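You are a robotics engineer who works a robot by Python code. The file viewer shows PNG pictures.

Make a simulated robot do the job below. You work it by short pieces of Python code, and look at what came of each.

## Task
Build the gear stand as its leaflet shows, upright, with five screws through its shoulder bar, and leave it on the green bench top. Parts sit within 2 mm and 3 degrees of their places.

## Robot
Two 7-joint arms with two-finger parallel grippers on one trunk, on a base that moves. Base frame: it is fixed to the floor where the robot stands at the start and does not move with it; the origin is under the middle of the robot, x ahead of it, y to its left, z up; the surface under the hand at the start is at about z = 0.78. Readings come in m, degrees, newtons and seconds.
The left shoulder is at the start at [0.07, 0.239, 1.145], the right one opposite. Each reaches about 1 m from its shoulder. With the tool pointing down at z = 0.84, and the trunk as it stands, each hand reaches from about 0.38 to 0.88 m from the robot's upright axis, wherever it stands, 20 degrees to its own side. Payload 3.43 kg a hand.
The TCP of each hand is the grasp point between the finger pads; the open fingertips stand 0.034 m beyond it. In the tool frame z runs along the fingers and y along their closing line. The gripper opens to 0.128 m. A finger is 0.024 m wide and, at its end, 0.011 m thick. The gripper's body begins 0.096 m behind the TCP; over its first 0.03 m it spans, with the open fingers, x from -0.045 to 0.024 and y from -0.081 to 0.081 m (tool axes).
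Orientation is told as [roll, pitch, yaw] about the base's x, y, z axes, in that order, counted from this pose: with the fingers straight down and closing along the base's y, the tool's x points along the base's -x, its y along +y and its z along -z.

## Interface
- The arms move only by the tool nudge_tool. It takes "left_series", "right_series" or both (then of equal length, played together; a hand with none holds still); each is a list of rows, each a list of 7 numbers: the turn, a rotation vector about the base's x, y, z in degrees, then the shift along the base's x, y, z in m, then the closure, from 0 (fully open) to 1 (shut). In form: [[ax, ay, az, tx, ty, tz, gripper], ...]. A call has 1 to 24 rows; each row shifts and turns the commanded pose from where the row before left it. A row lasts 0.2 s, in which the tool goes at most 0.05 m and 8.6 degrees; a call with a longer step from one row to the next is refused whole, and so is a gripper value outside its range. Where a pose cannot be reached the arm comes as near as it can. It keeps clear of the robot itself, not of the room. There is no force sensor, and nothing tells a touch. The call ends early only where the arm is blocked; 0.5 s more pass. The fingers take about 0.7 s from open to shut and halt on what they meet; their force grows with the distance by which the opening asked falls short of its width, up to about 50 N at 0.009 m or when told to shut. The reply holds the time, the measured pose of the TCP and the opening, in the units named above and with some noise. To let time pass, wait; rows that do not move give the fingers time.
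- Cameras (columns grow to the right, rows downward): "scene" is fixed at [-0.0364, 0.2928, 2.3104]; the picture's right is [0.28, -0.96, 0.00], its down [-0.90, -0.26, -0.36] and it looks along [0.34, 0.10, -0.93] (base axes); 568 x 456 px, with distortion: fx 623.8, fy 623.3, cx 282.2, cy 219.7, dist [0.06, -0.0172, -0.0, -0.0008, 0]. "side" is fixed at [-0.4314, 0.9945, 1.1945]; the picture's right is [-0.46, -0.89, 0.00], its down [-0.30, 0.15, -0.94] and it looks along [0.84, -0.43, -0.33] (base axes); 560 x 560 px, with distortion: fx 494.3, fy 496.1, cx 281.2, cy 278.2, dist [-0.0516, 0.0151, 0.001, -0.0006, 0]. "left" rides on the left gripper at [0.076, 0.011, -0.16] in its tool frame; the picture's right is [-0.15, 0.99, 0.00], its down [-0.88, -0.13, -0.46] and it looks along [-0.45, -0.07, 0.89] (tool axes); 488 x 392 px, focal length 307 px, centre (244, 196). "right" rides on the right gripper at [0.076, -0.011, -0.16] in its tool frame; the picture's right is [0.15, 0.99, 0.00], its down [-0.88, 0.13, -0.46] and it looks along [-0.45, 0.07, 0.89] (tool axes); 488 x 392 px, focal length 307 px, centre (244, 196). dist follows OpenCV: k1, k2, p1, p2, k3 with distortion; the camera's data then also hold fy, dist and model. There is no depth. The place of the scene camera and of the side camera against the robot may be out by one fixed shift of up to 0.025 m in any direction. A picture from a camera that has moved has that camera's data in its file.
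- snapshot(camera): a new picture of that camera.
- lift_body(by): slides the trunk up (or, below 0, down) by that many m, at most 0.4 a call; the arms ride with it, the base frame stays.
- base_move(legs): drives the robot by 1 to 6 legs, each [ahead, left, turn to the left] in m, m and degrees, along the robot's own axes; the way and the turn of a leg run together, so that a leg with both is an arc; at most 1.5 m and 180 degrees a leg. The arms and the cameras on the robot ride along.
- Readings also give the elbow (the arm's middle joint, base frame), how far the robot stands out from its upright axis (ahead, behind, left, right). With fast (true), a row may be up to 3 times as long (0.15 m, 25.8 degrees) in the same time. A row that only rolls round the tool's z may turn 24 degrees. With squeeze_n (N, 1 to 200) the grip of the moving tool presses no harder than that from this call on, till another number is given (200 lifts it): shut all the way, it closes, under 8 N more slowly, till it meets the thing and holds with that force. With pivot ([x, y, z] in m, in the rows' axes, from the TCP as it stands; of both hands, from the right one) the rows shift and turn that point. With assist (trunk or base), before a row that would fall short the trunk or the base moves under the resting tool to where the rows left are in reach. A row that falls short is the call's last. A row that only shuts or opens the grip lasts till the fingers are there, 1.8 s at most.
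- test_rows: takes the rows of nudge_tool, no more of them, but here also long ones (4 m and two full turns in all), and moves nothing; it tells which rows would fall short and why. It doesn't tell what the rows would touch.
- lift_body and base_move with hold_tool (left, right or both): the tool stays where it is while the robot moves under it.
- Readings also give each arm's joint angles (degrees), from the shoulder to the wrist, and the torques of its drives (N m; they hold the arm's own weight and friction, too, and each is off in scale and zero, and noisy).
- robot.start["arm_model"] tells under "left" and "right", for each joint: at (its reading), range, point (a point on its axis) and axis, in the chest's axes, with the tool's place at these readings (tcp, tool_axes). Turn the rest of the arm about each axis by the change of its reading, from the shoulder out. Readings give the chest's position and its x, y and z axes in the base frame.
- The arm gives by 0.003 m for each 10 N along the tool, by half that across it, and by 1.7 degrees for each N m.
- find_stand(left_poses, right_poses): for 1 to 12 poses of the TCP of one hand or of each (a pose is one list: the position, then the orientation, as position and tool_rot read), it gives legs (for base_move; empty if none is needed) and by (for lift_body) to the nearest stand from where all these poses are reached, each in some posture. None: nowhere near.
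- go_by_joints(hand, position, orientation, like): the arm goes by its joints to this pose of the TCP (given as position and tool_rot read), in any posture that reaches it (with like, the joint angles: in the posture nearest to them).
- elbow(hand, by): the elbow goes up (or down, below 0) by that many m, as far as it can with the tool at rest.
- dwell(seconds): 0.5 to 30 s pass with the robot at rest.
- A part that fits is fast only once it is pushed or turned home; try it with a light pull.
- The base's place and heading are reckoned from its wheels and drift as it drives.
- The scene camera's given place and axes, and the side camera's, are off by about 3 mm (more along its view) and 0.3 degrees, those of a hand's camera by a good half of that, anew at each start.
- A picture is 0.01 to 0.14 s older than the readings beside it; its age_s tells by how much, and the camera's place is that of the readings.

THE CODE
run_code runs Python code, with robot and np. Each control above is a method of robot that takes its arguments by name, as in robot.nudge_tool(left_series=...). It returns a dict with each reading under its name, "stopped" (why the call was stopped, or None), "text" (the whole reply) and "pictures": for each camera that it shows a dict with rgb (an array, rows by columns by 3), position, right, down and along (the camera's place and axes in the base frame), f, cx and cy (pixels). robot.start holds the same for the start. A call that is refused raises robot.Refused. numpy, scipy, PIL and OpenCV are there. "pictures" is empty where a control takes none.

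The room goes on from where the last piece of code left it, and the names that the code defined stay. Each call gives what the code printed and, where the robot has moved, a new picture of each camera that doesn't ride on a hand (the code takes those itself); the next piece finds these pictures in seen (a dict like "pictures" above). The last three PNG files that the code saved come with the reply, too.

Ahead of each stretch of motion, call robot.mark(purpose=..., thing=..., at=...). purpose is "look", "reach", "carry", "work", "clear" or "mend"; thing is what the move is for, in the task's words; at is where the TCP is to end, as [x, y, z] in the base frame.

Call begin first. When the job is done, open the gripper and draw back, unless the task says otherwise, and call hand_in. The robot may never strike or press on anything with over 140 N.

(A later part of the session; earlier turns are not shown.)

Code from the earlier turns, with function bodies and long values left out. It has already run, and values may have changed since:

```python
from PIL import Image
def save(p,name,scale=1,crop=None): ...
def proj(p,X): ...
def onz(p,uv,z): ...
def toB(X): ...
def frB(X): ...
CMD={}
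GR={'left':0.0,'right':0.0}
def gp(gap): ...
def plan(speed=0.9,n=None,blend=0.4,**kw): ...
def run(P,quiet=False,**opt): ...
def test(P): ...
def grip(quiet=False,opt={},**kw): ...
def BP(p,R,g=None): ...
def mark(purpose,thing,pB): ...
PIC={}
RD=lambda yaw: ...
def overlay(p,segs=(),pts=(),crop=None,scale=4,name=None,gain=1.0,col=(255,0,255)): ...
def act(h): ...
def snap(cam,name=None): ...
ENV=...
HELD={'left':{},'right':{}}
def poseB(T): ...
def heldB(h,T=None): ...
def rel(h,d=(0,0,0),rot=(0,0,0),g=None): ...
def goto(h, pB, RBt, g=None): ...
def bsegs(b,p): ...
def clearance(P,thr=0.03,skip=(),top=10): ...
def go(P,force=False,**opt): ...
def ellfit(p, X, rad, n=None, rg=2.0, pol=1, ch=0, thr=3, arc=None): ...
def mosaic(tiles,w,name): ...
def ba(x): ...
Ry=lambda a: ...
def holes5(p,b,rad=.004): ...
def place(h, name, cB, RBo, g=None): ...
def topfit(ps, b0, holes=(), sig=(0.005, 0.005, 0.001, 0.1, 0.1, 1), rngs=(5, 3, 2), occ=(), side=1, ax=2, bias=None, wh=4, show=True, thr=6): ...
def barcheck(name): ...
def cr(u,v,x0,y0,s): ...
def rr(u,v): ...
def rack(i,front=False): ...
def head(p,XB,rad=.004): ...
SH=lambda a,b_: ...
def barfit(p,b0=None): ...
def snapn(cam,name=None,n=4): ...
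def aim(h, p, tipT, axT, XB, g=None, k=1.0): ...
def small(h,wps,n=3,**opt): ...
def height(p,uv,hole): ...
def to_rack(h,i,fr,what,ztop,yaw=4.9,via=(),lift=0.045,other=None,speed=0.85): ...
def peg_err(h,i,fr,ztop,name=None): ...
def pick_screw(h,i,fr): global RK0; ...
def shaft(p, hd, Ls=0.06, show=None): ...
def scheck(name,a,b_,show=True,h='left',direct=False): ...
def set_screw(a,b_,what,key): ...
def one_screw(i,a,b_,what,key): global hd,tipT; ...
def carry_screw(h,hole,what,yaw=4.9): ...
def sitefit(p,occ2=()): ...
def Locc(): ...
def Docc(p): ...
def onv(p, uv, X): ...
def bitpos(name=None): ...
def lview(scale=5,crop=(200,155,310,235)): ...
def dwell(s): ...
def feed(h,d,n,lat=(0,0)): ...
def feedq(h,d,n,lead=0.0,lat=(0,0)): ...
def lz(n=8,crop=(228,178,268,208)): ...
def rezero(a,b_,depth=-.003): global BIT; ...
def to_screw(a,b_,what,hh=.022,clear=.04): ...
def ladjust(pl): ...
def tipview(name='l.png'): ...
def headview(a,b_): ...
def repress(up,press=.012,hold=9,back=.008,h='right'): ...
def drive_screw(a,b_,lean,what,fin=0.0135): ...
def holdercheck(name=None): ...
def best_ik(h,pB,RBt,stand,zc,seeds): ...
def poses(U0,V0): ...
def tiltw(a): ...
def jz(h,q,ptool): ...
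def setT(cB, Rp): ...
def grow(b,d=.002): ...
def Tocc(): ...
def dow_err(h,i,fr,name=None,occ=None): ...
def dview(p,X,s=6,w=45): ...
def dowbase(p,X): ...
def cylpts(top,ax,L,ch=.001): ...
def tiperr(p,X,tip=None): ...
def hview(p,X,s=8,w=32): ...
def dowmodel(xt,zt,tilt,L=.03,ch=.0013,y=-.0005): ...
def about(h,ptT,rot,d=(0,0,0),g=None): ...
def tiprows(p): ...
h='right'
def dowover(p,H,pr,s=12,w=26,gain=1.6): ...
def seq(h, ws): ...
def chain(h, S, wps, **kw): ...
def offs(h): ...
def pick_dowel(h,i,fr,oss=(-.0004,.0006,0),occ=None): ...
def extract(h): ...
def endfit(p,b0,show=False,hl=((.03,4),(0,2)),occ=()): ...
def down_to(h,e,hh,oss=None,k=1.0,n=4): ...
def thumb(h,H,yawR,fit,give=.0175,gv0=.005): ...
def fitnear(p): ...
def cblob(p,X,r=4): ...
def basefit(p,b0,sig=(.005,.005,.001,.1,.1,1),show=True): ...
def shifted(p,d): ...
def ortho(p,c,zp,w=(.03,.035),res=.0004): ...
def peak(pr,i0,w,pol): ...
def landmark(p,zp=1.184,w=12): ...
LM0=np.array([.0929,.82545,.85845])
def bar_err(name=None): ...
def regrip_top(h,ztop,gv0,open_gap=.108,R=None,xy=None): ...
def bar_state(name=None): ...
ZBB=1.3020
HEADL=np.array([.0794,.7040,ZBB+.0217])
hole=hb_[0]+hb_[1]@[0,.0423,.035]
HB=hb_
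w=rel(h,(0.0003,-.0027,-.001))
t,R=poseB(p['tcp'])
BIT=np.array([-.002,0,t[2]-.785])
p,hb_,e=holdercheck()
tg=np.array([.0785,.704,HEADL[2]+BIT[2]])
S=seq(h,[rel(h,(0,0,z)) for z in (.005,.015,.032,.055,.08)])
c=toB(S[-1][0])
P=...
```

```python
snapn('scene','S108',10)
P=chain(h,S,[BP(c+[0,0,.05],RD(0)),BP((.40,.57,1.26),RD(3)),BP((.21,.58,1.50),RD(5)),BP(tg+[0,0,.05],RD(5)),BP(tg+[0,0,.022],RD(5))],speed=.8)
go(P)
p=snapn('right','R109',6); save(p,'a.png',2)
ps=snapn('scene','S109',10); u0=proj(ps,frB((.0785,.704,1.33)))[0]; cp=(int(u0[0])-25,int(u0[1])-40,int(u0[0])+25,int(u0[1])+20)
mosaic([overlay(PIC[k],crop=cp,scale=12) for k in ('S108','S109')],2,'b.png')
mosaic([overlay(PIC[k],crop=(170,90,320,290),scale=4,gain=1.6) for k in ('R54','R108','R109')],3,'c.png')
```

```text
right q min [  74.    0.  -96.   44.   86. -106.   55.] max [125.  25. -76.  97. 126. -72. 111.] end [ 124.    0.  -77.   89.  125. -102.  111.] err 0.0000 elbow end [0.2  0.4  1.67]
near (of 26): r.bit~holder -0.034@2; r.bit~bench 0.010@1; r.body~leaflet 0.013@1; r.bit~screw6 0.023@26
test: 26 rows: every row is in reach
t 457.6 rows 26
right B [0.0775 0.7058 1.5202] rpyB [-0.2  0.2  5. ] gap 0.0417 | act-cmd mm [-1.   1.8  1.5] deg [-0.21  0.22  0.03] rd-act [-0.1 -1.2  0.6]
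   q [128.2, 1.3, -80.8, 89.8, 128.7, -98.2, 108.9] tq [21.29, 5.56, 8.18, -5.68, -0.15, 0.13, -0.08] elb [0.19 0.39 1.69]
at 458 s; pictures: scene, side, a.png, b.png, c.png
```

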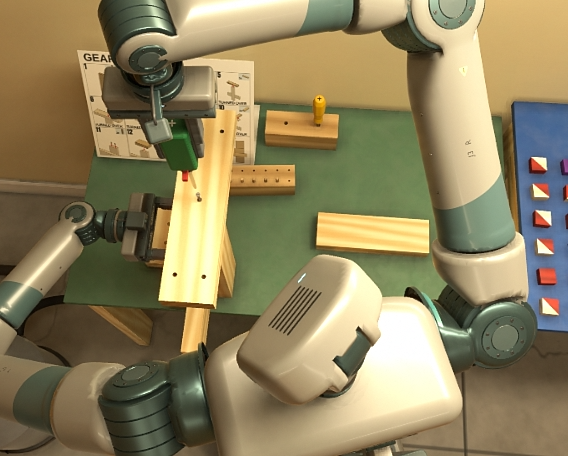

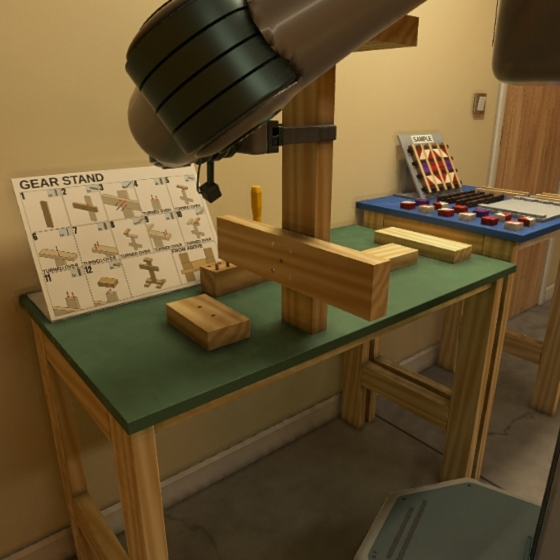

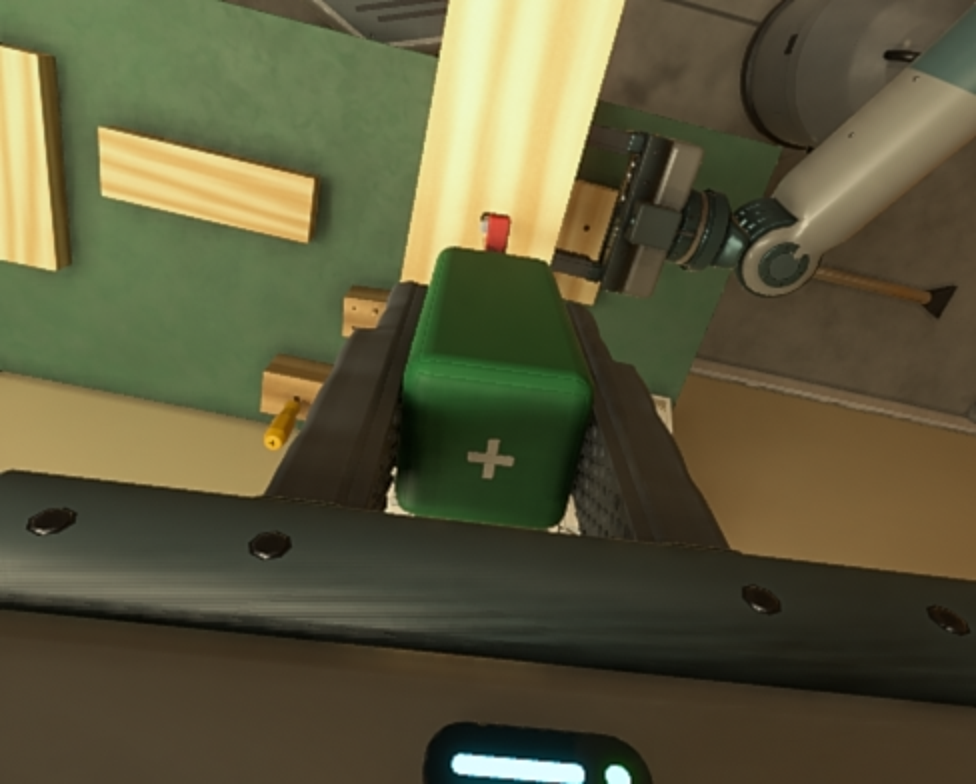

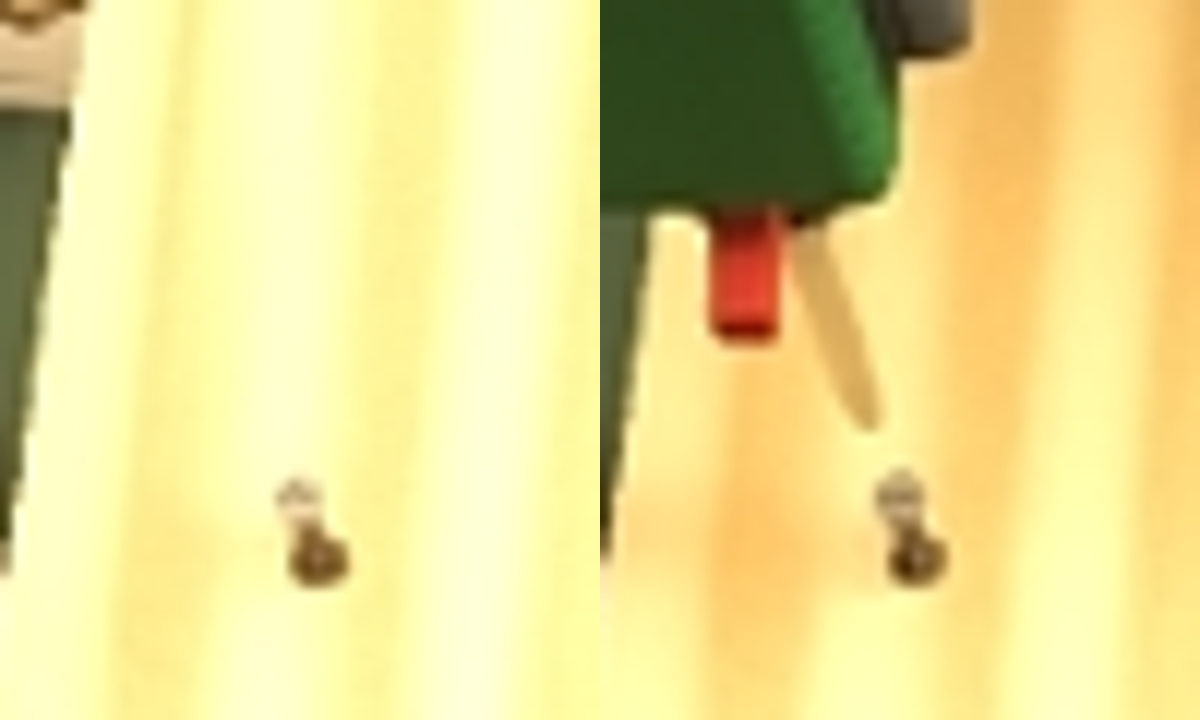

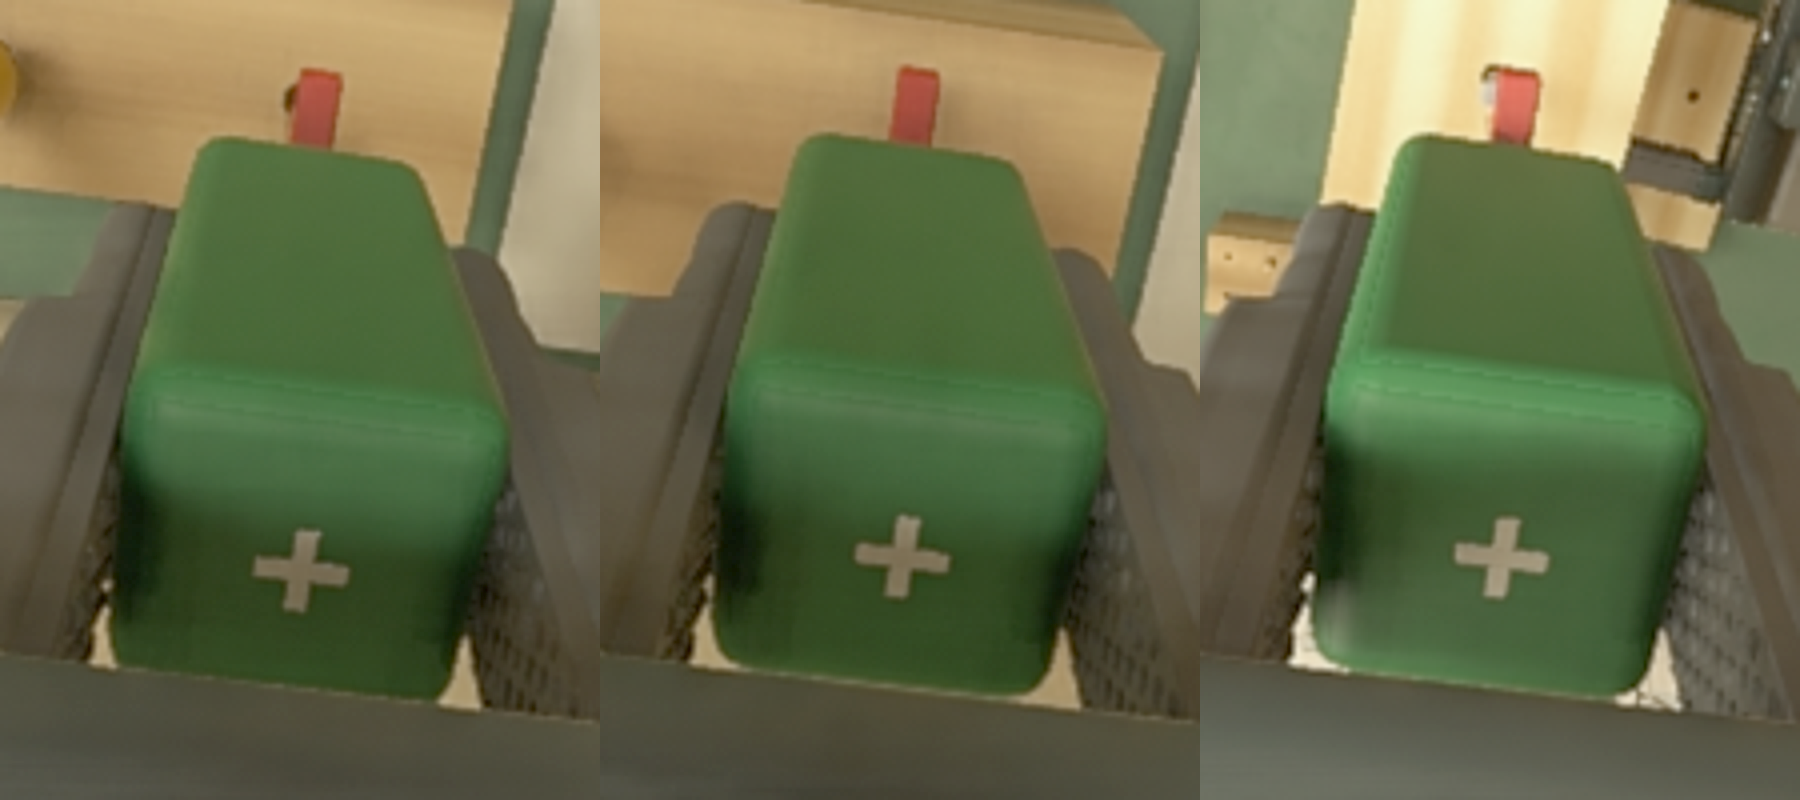

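```python
def bit_err(name=None,zh=None):
    p=snapn('right',name,4); t,R=poseB(p['tcp']); l=landmark(p)-LM0
    b=topfit([p],ENV['base'],sig=(.0003,.004,.0005,.1,.1,.5),occ=Docc(p),show=False)
    Hd=np.array([HEADL[0]+l[0],b[0][1],HEADL[2] if zh is None else zh]); e=Hd-t-R@BIT
    print('  head - tip mm',(e*1000).round(1),'landmark',(l*1000).round(1),'bar v %.4f'%b[0][1],'tilt',np.degrees(R[:2,2]).round(2)); return e,t+R@BIT,Hd
e,tp,Hd=bit_err()
uh=cr(300,493,cp[0],cp[1],12); ut=cr(269,424,cp[0],cp[1],12)
A_=toB(onz(ps,uh,HEADL[2])[0]); B_=toB(onz(ps,ut,tp[2])[0]); print(A_,B_,((A_-B_)*1000).round(1)); SOFF=A_-Hd
def sview(tp,Hd,name=None,s=16):
    ps=snapn('scene',name,8); u0=proj(ps,frB(HEADL+SOFF))[0]; cp=(int(u0[0])-14,int(u0[1])-24,int(u0[0])+14,int(u0[1])+12)
    return overlay(ps,pts=[frB(tp+SOFF),frB(Hd+SOFF)],crop=cp,scale=s,gain=.7)
Image.fromarray(sview(tp,Hd,s=24)).save('a.png')
```

```text
head - tip mm [  0.1  -0.5 -23.5] landmark [-0.5  1.1  1.1] bar v 0.7048 tilt [-0.22 -0.21]
[0.0808 0.7064 1.3237] [0.081  0.7077 1.3472] [ -0.2  -1.2 -23.5]
at 458 s; pictures: a.png
```

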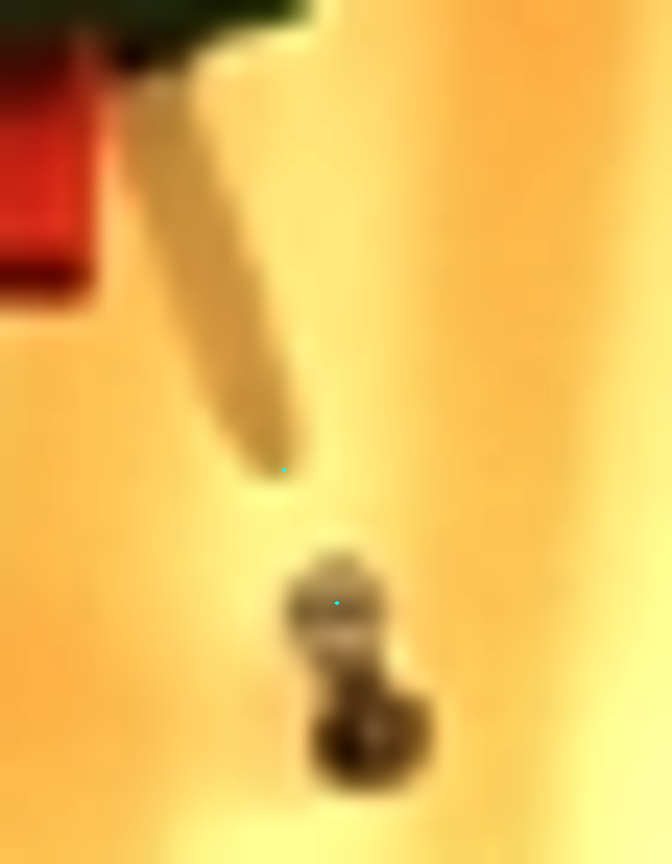

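```python
BIT=np.array([-.0022,.0004,.173]); mark('work','screw',(.0765,.704,ZBB+.17))
e=np.array([0,-.0009,e[2]]); down_to(h,e,.0025,oss=(-.0008,.0008,0))
e,tp,Hd=bit_err(); Image.fromarray(sview(tp,Hd,s=24)).save('a.png')
```

```text
cmd mm [ -0.2  -0.2 -21. ] act-cmd [0.8 0.6 0.8] z 1.4986 gap 0.0417 dq [-1.5  0.5 -0.9  2.8 -1.4  2.   1.2] tq [21.97, 4.59, 8.85, -5.66] t 459.1
  head - tip mm [-1.2  0.1 -1.9] landmark [0.2 0.7 0.8] bar v 0.7045 tilt [-0.14 -0.21]
at 459 s; pictures: scene, side, a.png
```

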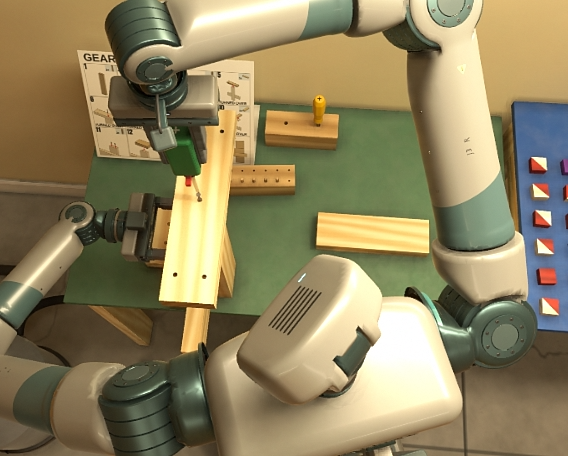

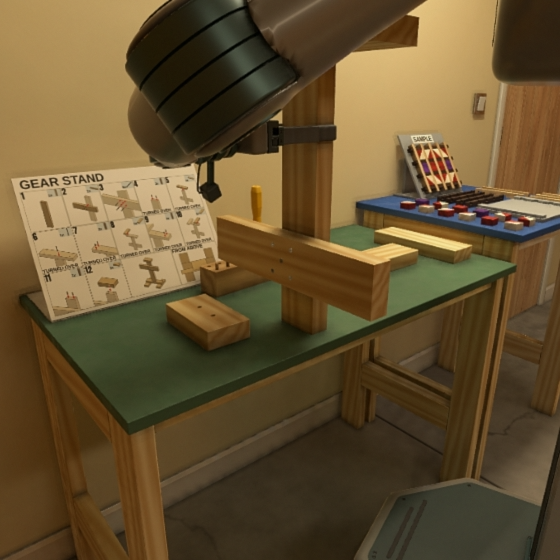

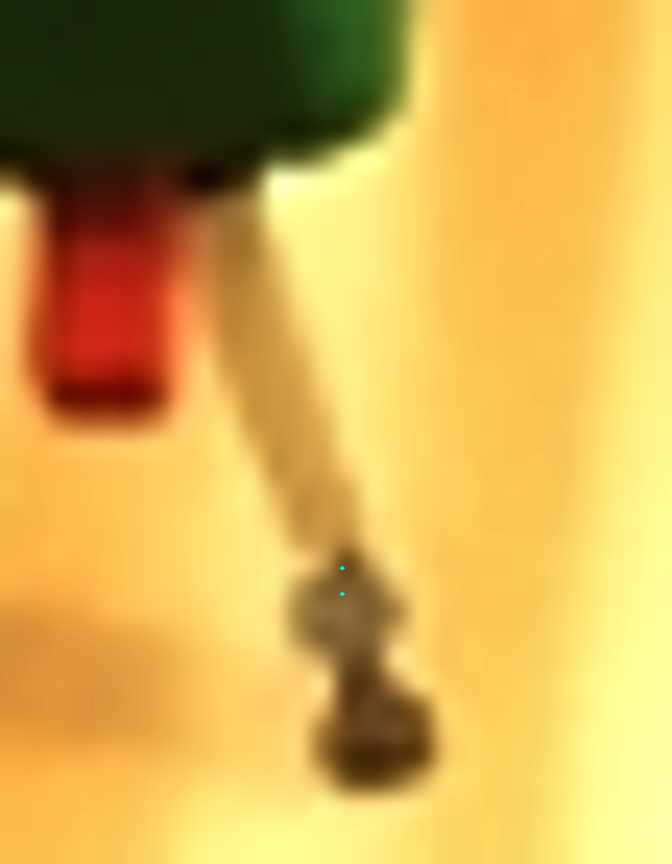

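```python
z0=act(h)[0][2]; off=offs(h)[2]; zc=z0+e[2]-.003; print('zc',zc)
small(h,[rel(h,(-.0014,0,0)),rel(h,(-.0014,0,e[2]-.003-.003))],n=5)
e,tp,Hd=bit_err(); Image.fromarray(sview(tp,Hd,s=24)).save('a.png')
```

```text
zc 1.4937058111016064
  cmd mm [-1.4 -0.  -7.9] act-cmd [-0.7 -0.2  5.6] z 1.4955 gap 0.0417 dq [-0.2  0.   0.   0.6 -0.1  0.4  0.4] tq [17.59, 2.3, 5.49, -3.15] t 460.3
  head - tip mm [ 1.4 -0.1  1.4] landmark [0.2 0.4 0.5] bar v 0.7039 tilt [-0.21 -0.15]
at 465 s; pictures: scene, side, a.png
```

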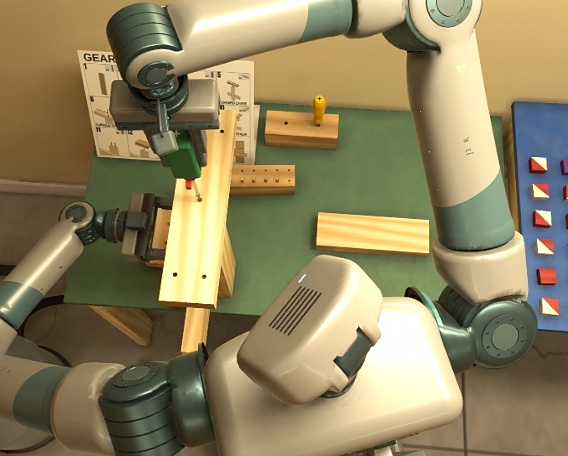

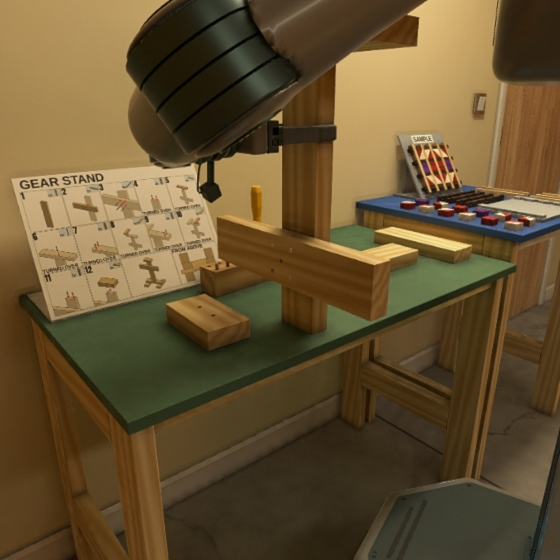

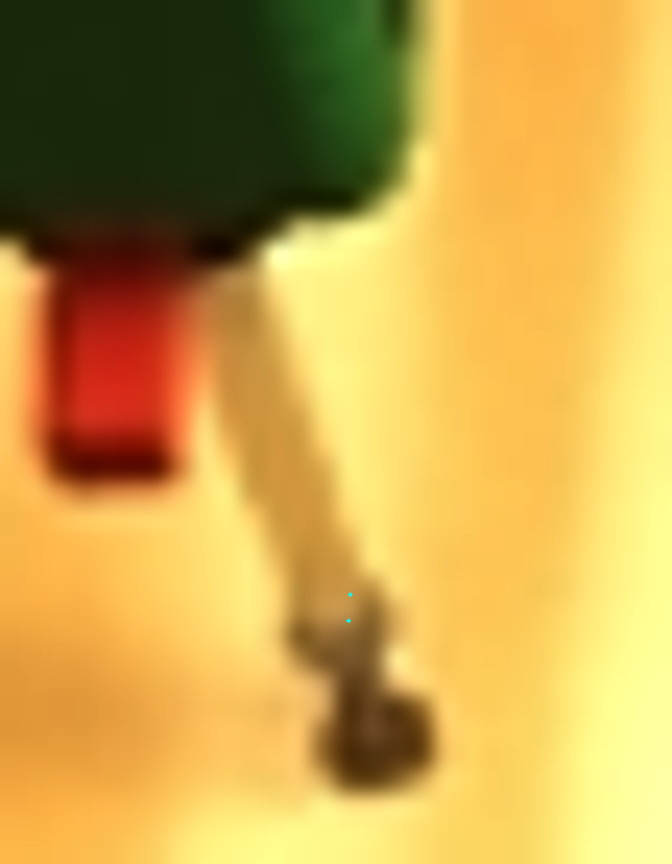

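```python
z,df=feedq(h,0.004,15,lead=.003)
p=snap('right'); print(poseB(p['pp'])[0])
e,tp,Hd=bit_err(); Image.fromarray(sview(tp,Hd,s=24)).save('a.png')
```

```text
feed: z 1.4892 give 6.3 rot [0.  0.3 0.3] tq [16.2, 4.12, -0.39, 0.12] t 468.0
[0.0777 0.7043 1.4887]
  head - tip mm [ 1.7 -0.3  8. ] landmark [-0.2  0.5  0.7] bar v 0.7042 tilt [-0.33  0.05]
at 471 s; pictures: scene, side, a.png
```

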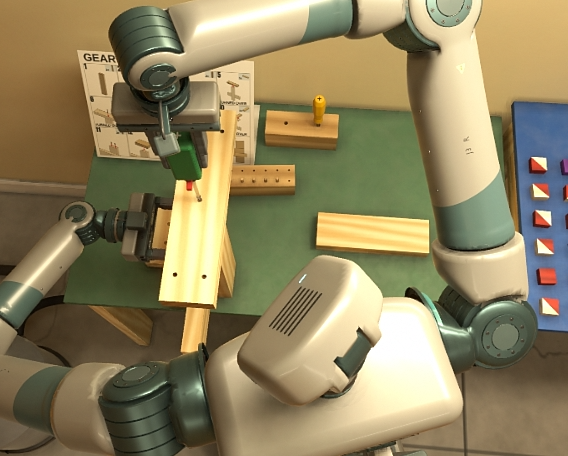

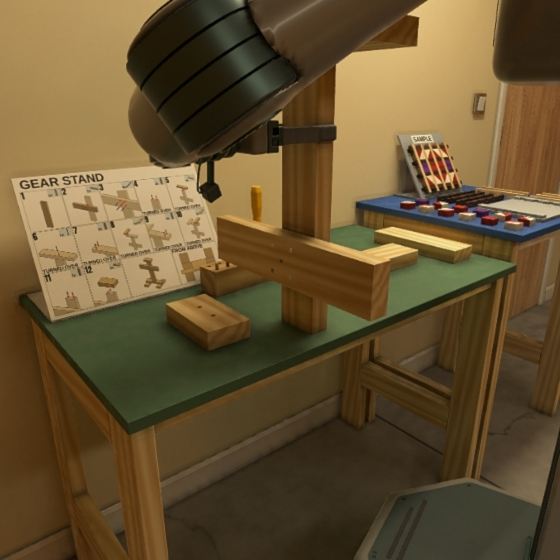

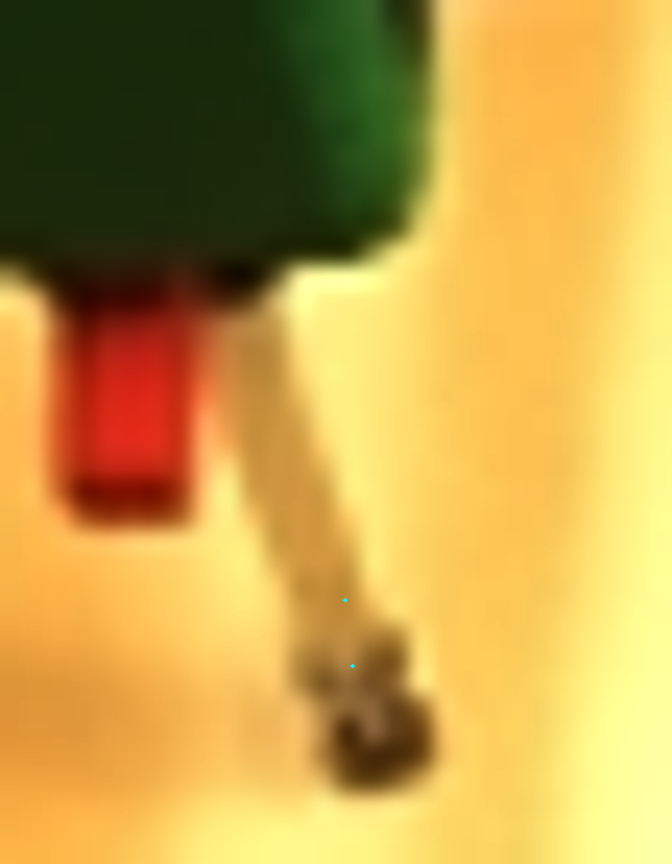

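```python
off=.0008
z,df=feedq(h,0.0066,24,lead=.002,lat=(.0007,0))
z,df=feedq(h,0.010,24,lead=np.clip(0.0068-(df-off),-.002,.003))
z,df=feedq(h,0.003,15,lead=np.clip(.0135-(df-off),-.002,.005))
z1=z
z,df=feedq(h,0.001,8,lead=np.clip(.0135-(df-off),-.002,.003))
z,df=feedq(h,0,3,lead=-(df-off)+.001)
print('sank mm',(zc-z)*1000)
e,tp,Hd=bit_err(); Image.fromarray(sview(tp,Hd,s=24)).save('a.png')
mosaic([overlay(q_,crop=(170,90,320,290),scale=4,gain=1.6) for q_ in (PIC['R109'],snapn('right',None,3))],2,'b.png')
```

```text
feed: z 1.4812 give 6.9 rot [0.1 0.1 0.7] tq [14.46, 1.74, -0.38, 0.23] t 476.0
  feed: z 1.4756 give 12.0 rot [0.1 0.1 1. ] tq [13.1, 0.63, -0.69, 0.44] t 481.1
  feed: z 1.4722 give 13.9 rot [ 0.3 -0.   1.5] tq [11.0, -2.05, -0.48, 0.55] t 484.4
  feed: z 1.4722 give 15.3 rot [0.4 0.  1.5] tq [9.49, -3.91, -0.44, 0.64] t 486.1
  feed: z 1.4735 give 3.1 rot [-0.1  0.3  0.4] tq [19.18, 4.58, -0.63, 0.29] t 487.3
sank mm 20.20581110160635
  head - tip mm [ 2.1 -0.4 24. ] landmark [0.5 1.3 1.5] bar v 0.7051 tilt [-0.28 -0.11]
at 487 s; pictures: scene, side, a.png, b.png
```

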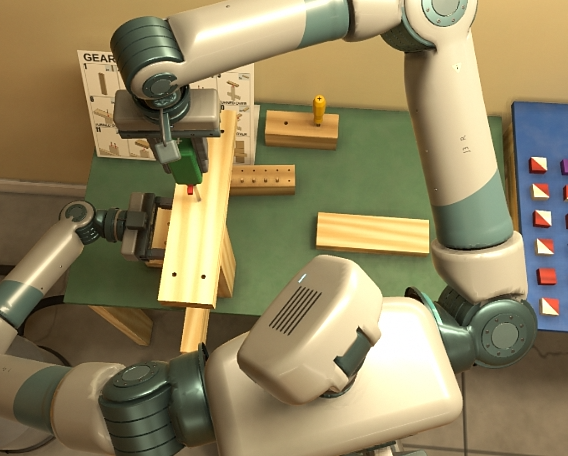

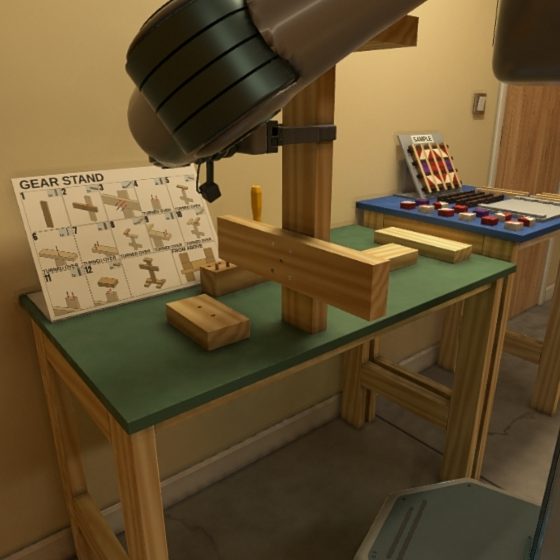

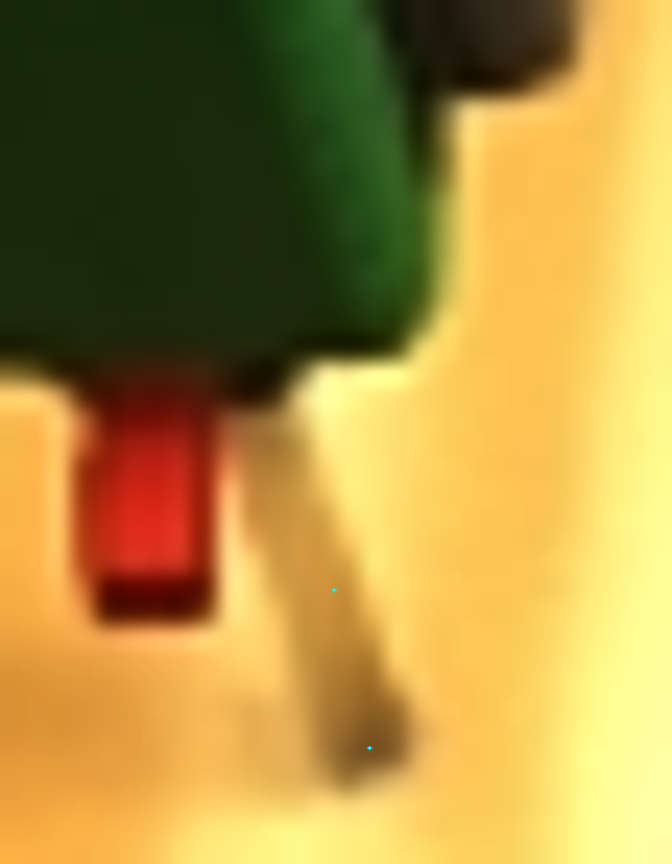

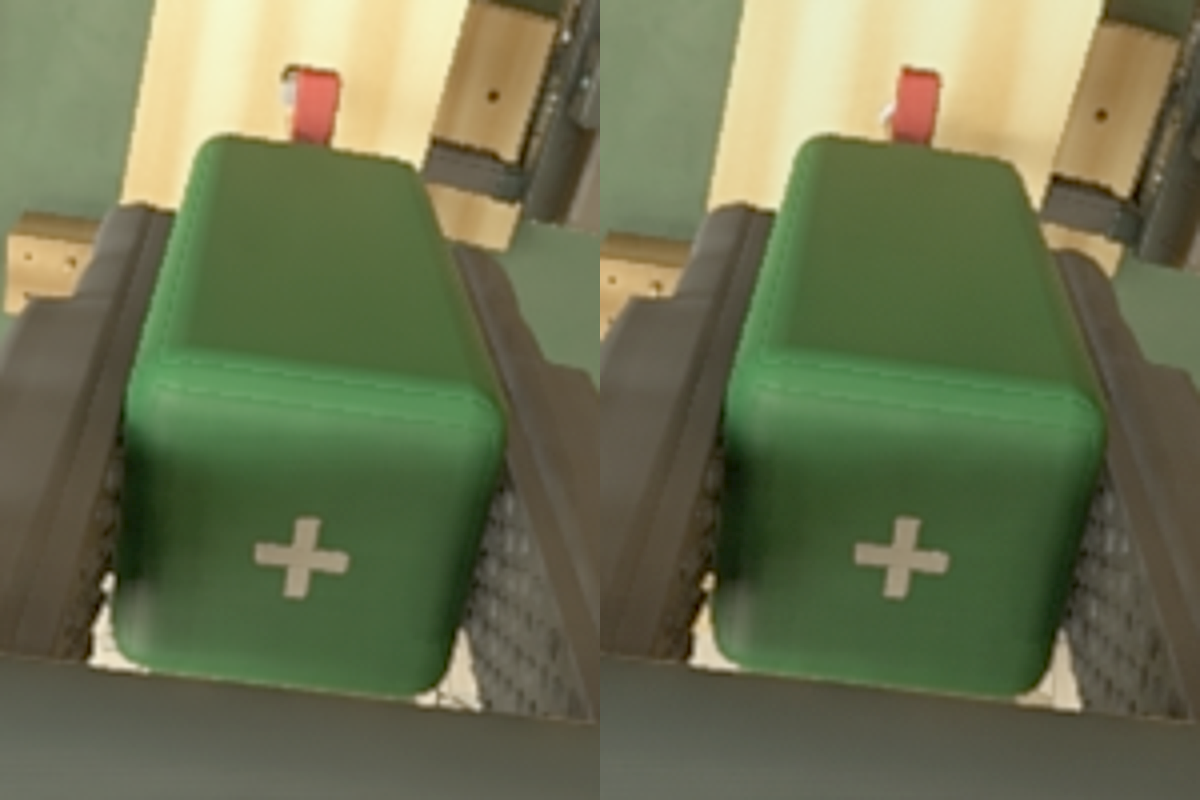

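```python
ENV.pop('screw6'); mark('carry','powered driver back to its holder',(.4945,.588,.958))
c=toB(CMD[h][0])
go(plan(right=[BP(c+[0,0,.03],RD(5)),BP((.12,.575,1.49),RD(5))],speed=.7))
p=snapn('right','R110',8); b=topfit([p],ENV['base'],sig=(.0003,.004,.0005,.1,.1,.5),occ=Docc(p)); l=landmark(p)-LM0; print((l*1000).round(1))
Hh=np.array([.079+l[0],b[0][1],b[0][2]+.019]); e_=ellfit(p,frB(Hh),.004,ch=2,pol=-1,rg=2.5,thr=2); X=toB(e_[2]); cam=toB(p['position'])
print(X,'r %.2f sd %.2f'%(e_[1]*1000,e_[3]*1000)); dv=(b[1].T@(X-b[0]))[1]; print('head off the centre line mm %.2f -> proud %.1f'%(dv*1000,dv*1000*(cam[2]-X[2])/(X[1]-cam[1])))
Image.fromarray(hview(p,X,24,14)).save('a.png')
```

```text
right q min [124.   1. -83.  94. 125. -98. 109.] max [126.  19. -80. 109. 128. -94. 111.] end [125.  19. -80. 109. 128. -98. 109.] err 0.0001 elbow end [0.23 0.26 1.66]
near (of 7): r.bit~base 0.010@1
test: 7 rows: every row is in reach
t 489.4 rows 7
right B [0.1191 0.5751 1.4891] rpyB [-0.1 -0.1  5.1] gap 0.0417 | act-cmd mm [-0.9  0.1 -0.9] deg [-0.09 -0.1   0.05] rd-act [-0.6  0.4 -0.4]
   q [125.5, 19.9, -80.6, 109.8, 128.7, -97.1, 109.6] tq [22.71, 0.47, 8.55, -4.86, 0.07, -0.15, -0.17] elb [0.23 0.26 1.66]
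face [0.0785 0.7049 1.2829] d mm [-0.   0.9 -0.1] deg [-0.01  0.01 -0.16] bias 0.15 med px 0.04 edges [(0, 86), (2, 45)]
[ 0.2 -0.1 -1.3]
[0.0791 0.7023 1.3019] r 4.13 sd 0.55
head off the centre line mm -2.64 -> proud -6.3
at 489 s; pictures: scene, side, a.png
```

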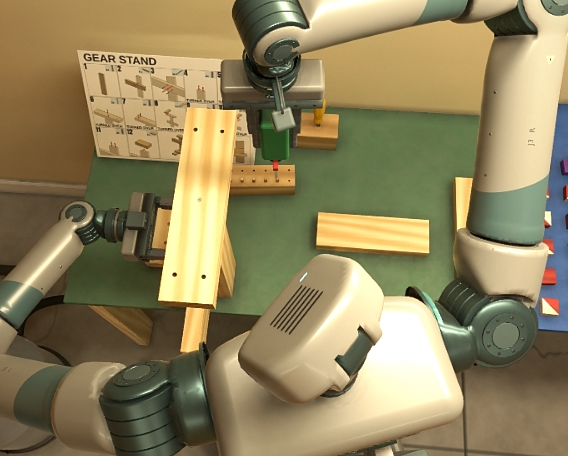

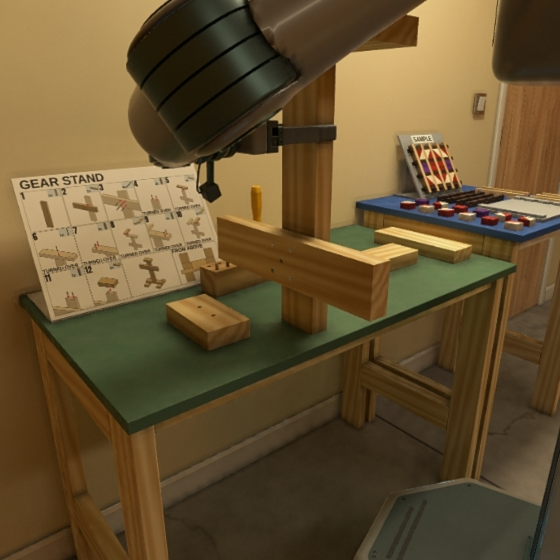

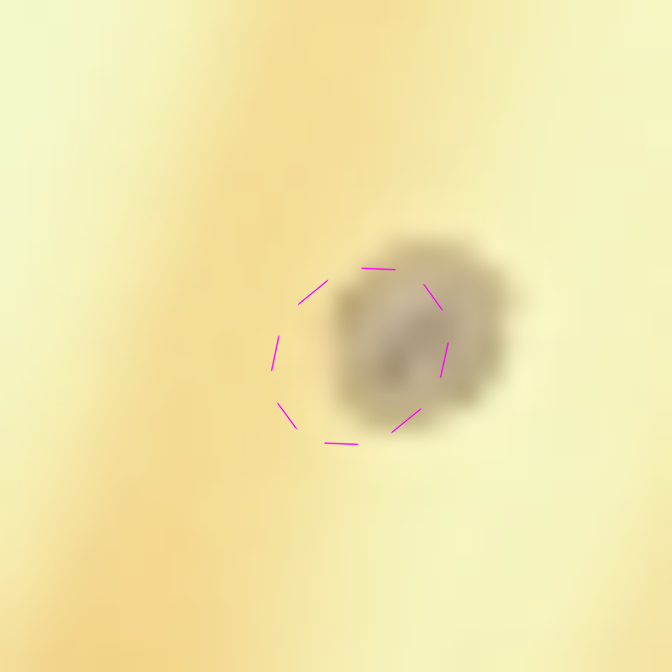

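```python
e_=ellfit(p,frB(Hh),.004,ch=0,pol=1,rg=2.5,thr=2); X=toB(e_[2])
print(X,'r %.2f sd %.2f'%(e_[1]*1000,e_[3]*1000)); dv=(b[1].T@(X-b[0]))[1]; print('head off the centre line mm %.2f -> proud %.1f'%(dv*1000,dv*1000*(cam[2]-X[2])/(X[1]-cam[1])))
# the countersink's own offset from the centre line, from the pictures with the bar in hand
for k in ('R96','R97','R99'):
    q_=PIC[k]; t_,R_=poseB(q_['tcp']); b0=(t_+R_@[.0014,.0001,.0239],R_@Ry(180),b[2]); b1=topfit([q_],b0,sig=(.0003,.003,.002,.3,.3,.5),show=False); e1=ellfit(q_,frB(b1[0]+b1[1]@[0,0,.019]),.0041,rg=1.5); print(k,((toB(e1[2])-b1[0])@b1[1]*1000).round(2))
```

```text
[0.0777 0.7046 1.3019] r 4.15 sd 0.17
head off the centre line mm -0.39 -> proud -0.9
R96 [-0.08 -0.05 19.  ]
R97 [ 0.02  0.02 19.  ]
R99 [ 0.04  0.01 19.  ]
at 489 s; pictures: none, as the robot has not moved
```

```python
hole=HB[0]+HB[1]@[0,.0423,.035]; tg=hole-RD(0)@BIT; print(tg)
go(plan(right=[BP((.24,.57,1.46),RD(4)),BP((.42,.575,1.24),RD(1)),BP(tg+[0,0,.07],RD(0)),BP(tg+[0,0,.012],RD(0))],speed=.8))
p,hb_,e=holdercheck('R111'); overlay(p,pts=[frB(hb_[0]+hb_[1]@[0,.0423,.035])],crop=(200,90,290,150),scale=8,name='a.png')
```

```text
[0.4945 0.5872 1.023 ]
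right q min [  82.   14. -100.   53.   91. -100.   59.] max [125.  25. -81. 109. 129. -76. 109.] end [  82.   14. -100.   53.   91.  -76.   59.] err 0.0000 elbow end [0.3  0.33 1.35]
near (of 18): r.bit~holder 0.013@18
test: 18 rows: every row is in reach
t 493.4 rows 18
right B [0.4927 0.5879 1.0337] rpyB [-0.2 -0.  -0.1] gap 0.0417 | act-cmd mm [-1.8  0.8 -1.3] deg [-0.22 -0.02 -0.07] rd-act [-0.1 -0.8  0.5]
   q [81.5, 15.1, -99.3, 55.1, 89.5, -75.8, 60.1] tq [34.06, -0.48, 7.76, -0.41, -0.1, -0.09, -0.05] elb [0.29 0.32 1.36]
face [0.4963 0.5461 0.8148] d mm [-0.6  0.8 -0.3] deg [ 0.    0.01 -0.08] bias 0.18 med px 0.03 edges [(0, 18), (1, 67), (2, 18), (3, 5)]
hole - tip mm [  1.2   0.7 -10.9]
at 493 s; pictures: scene, side, a.png
```

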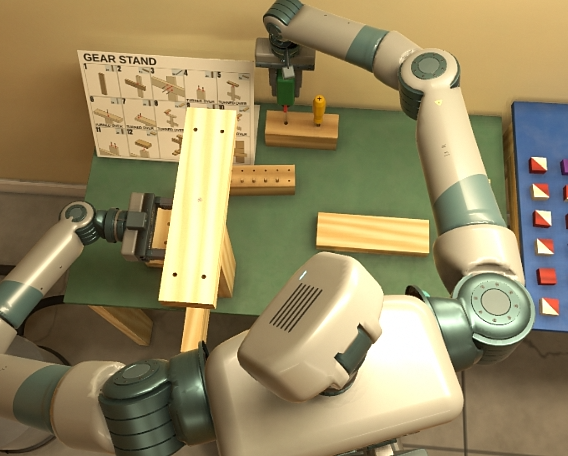

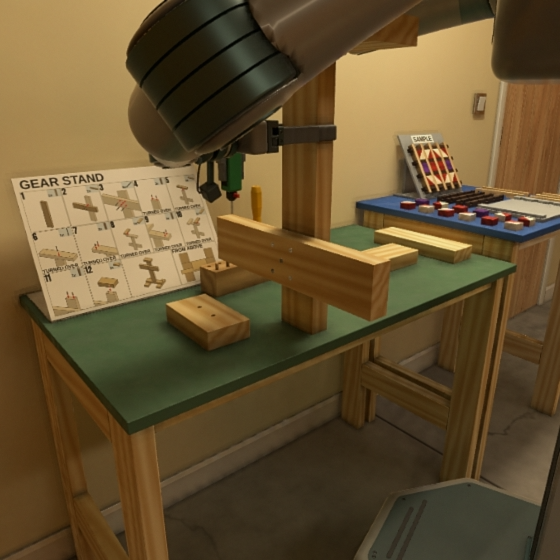

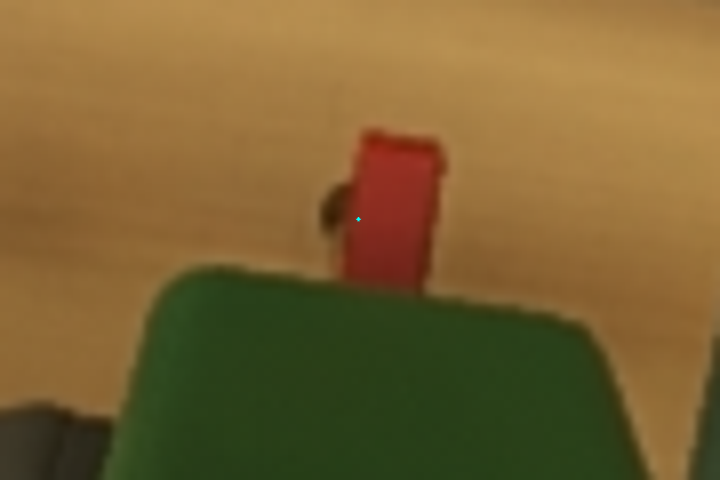

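```python
o0=offs(h)[2]
small(h,[rel(h,(.0006,.0003,-.007)),rel(h,(.0006,.0003,-.019))],n=4); gv=offs(h)[2]-o0
p,hb_,e=holdercheck(); assert gv<.0035 and e[2]>.004
small(h,[rel(h,(e[0]*.5,e[1]*.5,-(.0645-e[2])))],n=6)
p,hb_,e=holdercheck()
```

```text
cmd mm [  0.6   0.3 -19. ] act-cmd [ 0.6  0.7 -0.7] z 1.0153 gap 0.0417 dq [-1.7 -1.1  0.2 -3.1 -0.3  0.9 -1.8] tq [34.05, -0.79, 8.76, 0.2] t 494.6
face [0.4969 0.5455 0.8146] d mm [-0.   0.2 -0.4] deg [ 0.    0.   -0.09] bias 0.19 med px 0.03 edges [(0, 18), (1, 67), (2, 19), (3, 5)]
hole - tip mm [-0.5 -0.   7.3]
  cmd mm [ -0.3  -0.  -57.2] act-cmd [-1.3 -0.3 -0.1] z 0.9587 gap 0.0417 dq [-4.  -2.5 -1.9 -5.9 -0.2  4.5 -2.7] tq [33.97, -0.97, 7.29, -0.41] t 496.2
face [0.496  0.5445 0.8146] d mm [-0.9 -0.8 -0.4] deg [ 0.    0.   -0.21] bias 0.20 med px 0.03 edges [(0, 19), (1, 97), (2, 24), (3, 3)]
hole - tip mm [ 0.3 -0.1 64. ]
at 496 s; pictures: scene, side
```

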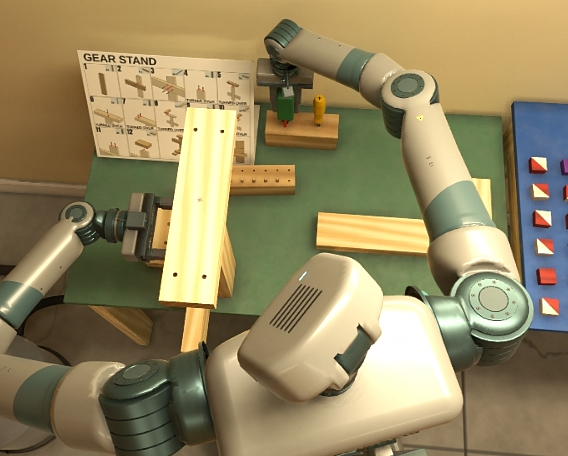

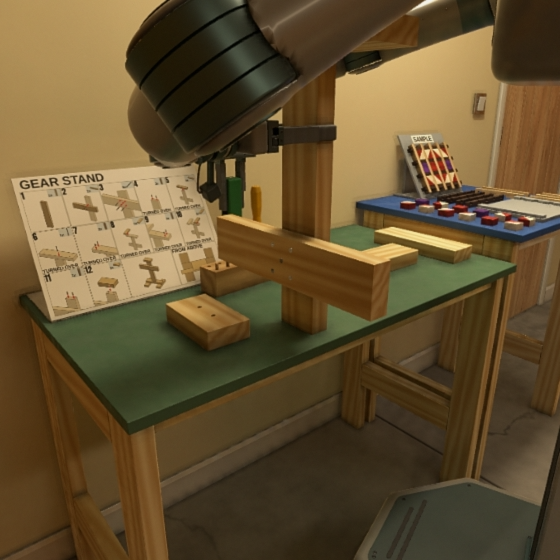

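```python
mark('clear','powered driver',(.42,.589,.96))
grip(quiet=True,right=gp(.08)); HELD[h]={}; ENV['green']=(np.array([.4958,.5885,.954]),np.eye(3),np.array([.02,.02,.054]))
def rk(i,fr): b=ENV['rack']; return (b[0]+b[1]@[(-.015 if fr else .015),-.09+.03*i,0])[:2]
xy=rk(4,True); mark('reach','dowel',(*xy,.874))
go(plan(right=[BP((.42,.589,.962),RD(0),gp(.08)),BP((.36,.64,.985),RD(3),gp(.035)),BP((xy[0]+.001,xy[1],.95),RD(4.9),gp(.019)),BP((xy[0]+.0008,xy[1]-.0004,.893),RD(4.9))],speed=0.7))
def Tocc(): return [grow(b,.004) for b in list(heldB('left').values())+[ENV[k] for k in ('base',) if k in ENV]]
DT=pick_dowel(h,4,True,oss=(-.0004,.0014,0))
```

```text
right q min [  71.    4. -106.   44.   80.  -71.   54.] max [  79.   17. -101.   74.   89.  -66.   82.] end [  71.    4. -106.   64.   80.  -66.   79.] err 0.0000 elbow end [0.26 0.39 1.27]
near (of 10): r.tip~pegF4_ 0.010@10; r.tip~pegF5_ 0.010@10; r.tip~pegF3_ 0.012@10; r.fin~yellow 0.013@1; r.body~leaflet 0.019@1; r.tip~green 0.019@1; r.fin~green 0.019@1; r.tip~yellow 0.019@1; r.fin~leaflet 0.020@1; r.tip~rack 0.020@10
test: 10 rows: every row is in reach
t 499.6 rows 10
right B [0.3234 0.6853 0.895 ] rpyB [-0.   0.1  5. ] gap 0.0193 | act-cmd mm [-2.5 -1.5  2. ] deg [-0.03  0.07  0.06] rd-act [-1.  -0.2 -0.2]
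   q [71.4, 5.6, -106.5, 66.0, 79.2, -66.2, 79.9] tq [28.21, -1.55, 8.14, 1.79, -0.09, -0.02, -0.05] elb [0.26 0.38 1.27]
rack moved [-0.1 -0.5  1.1] dowel top in tool mm [-1.8  1.3 43.2]
  rim: shift [ 0.2 -0.1  0. ] score 0.183 top in tool [-2.   1.2 43.2]
  cmd mm [ -0.   -0.6 -20.4] act-cmd [-1.1  0.6  0. ] z 0.8727 gap 0.0193 dq [-2.  -1.   0.  -3.1 -0.7  1.2 -1.6] tq [28.0, -2.71, 6.9, 1.2] t 500.9
rack moved [ 1.   1.  -0.4] dowel top in tool mm [-1.5  1.3 20.9]
  rim: shift [-0.4 -0.3  0. ] score 0.120 top in tool [-1.   1.  20.9]
  cmd mm [0.6 0.8 0. ] act-cmd [-0.9 -0.2 -0.1] z 0.8726 gap 0.0193 dq [-0.1 -0.1  0.1 -0.4  0.1  0.  -0.3] tq [27.78, -3.45, 7.5, 0.96] t 501.7
rack moved [ 0.6  0.7 -0.5] dowel top in tool mm [-0.2  1.  20.8]
  rim: shift [-0.5 -0.3  0. ] score 0.142 top in tool [ 0.2  0.7 20.8]
gap 0.0063
at 502 s; pictures: scene, side, a.png
```

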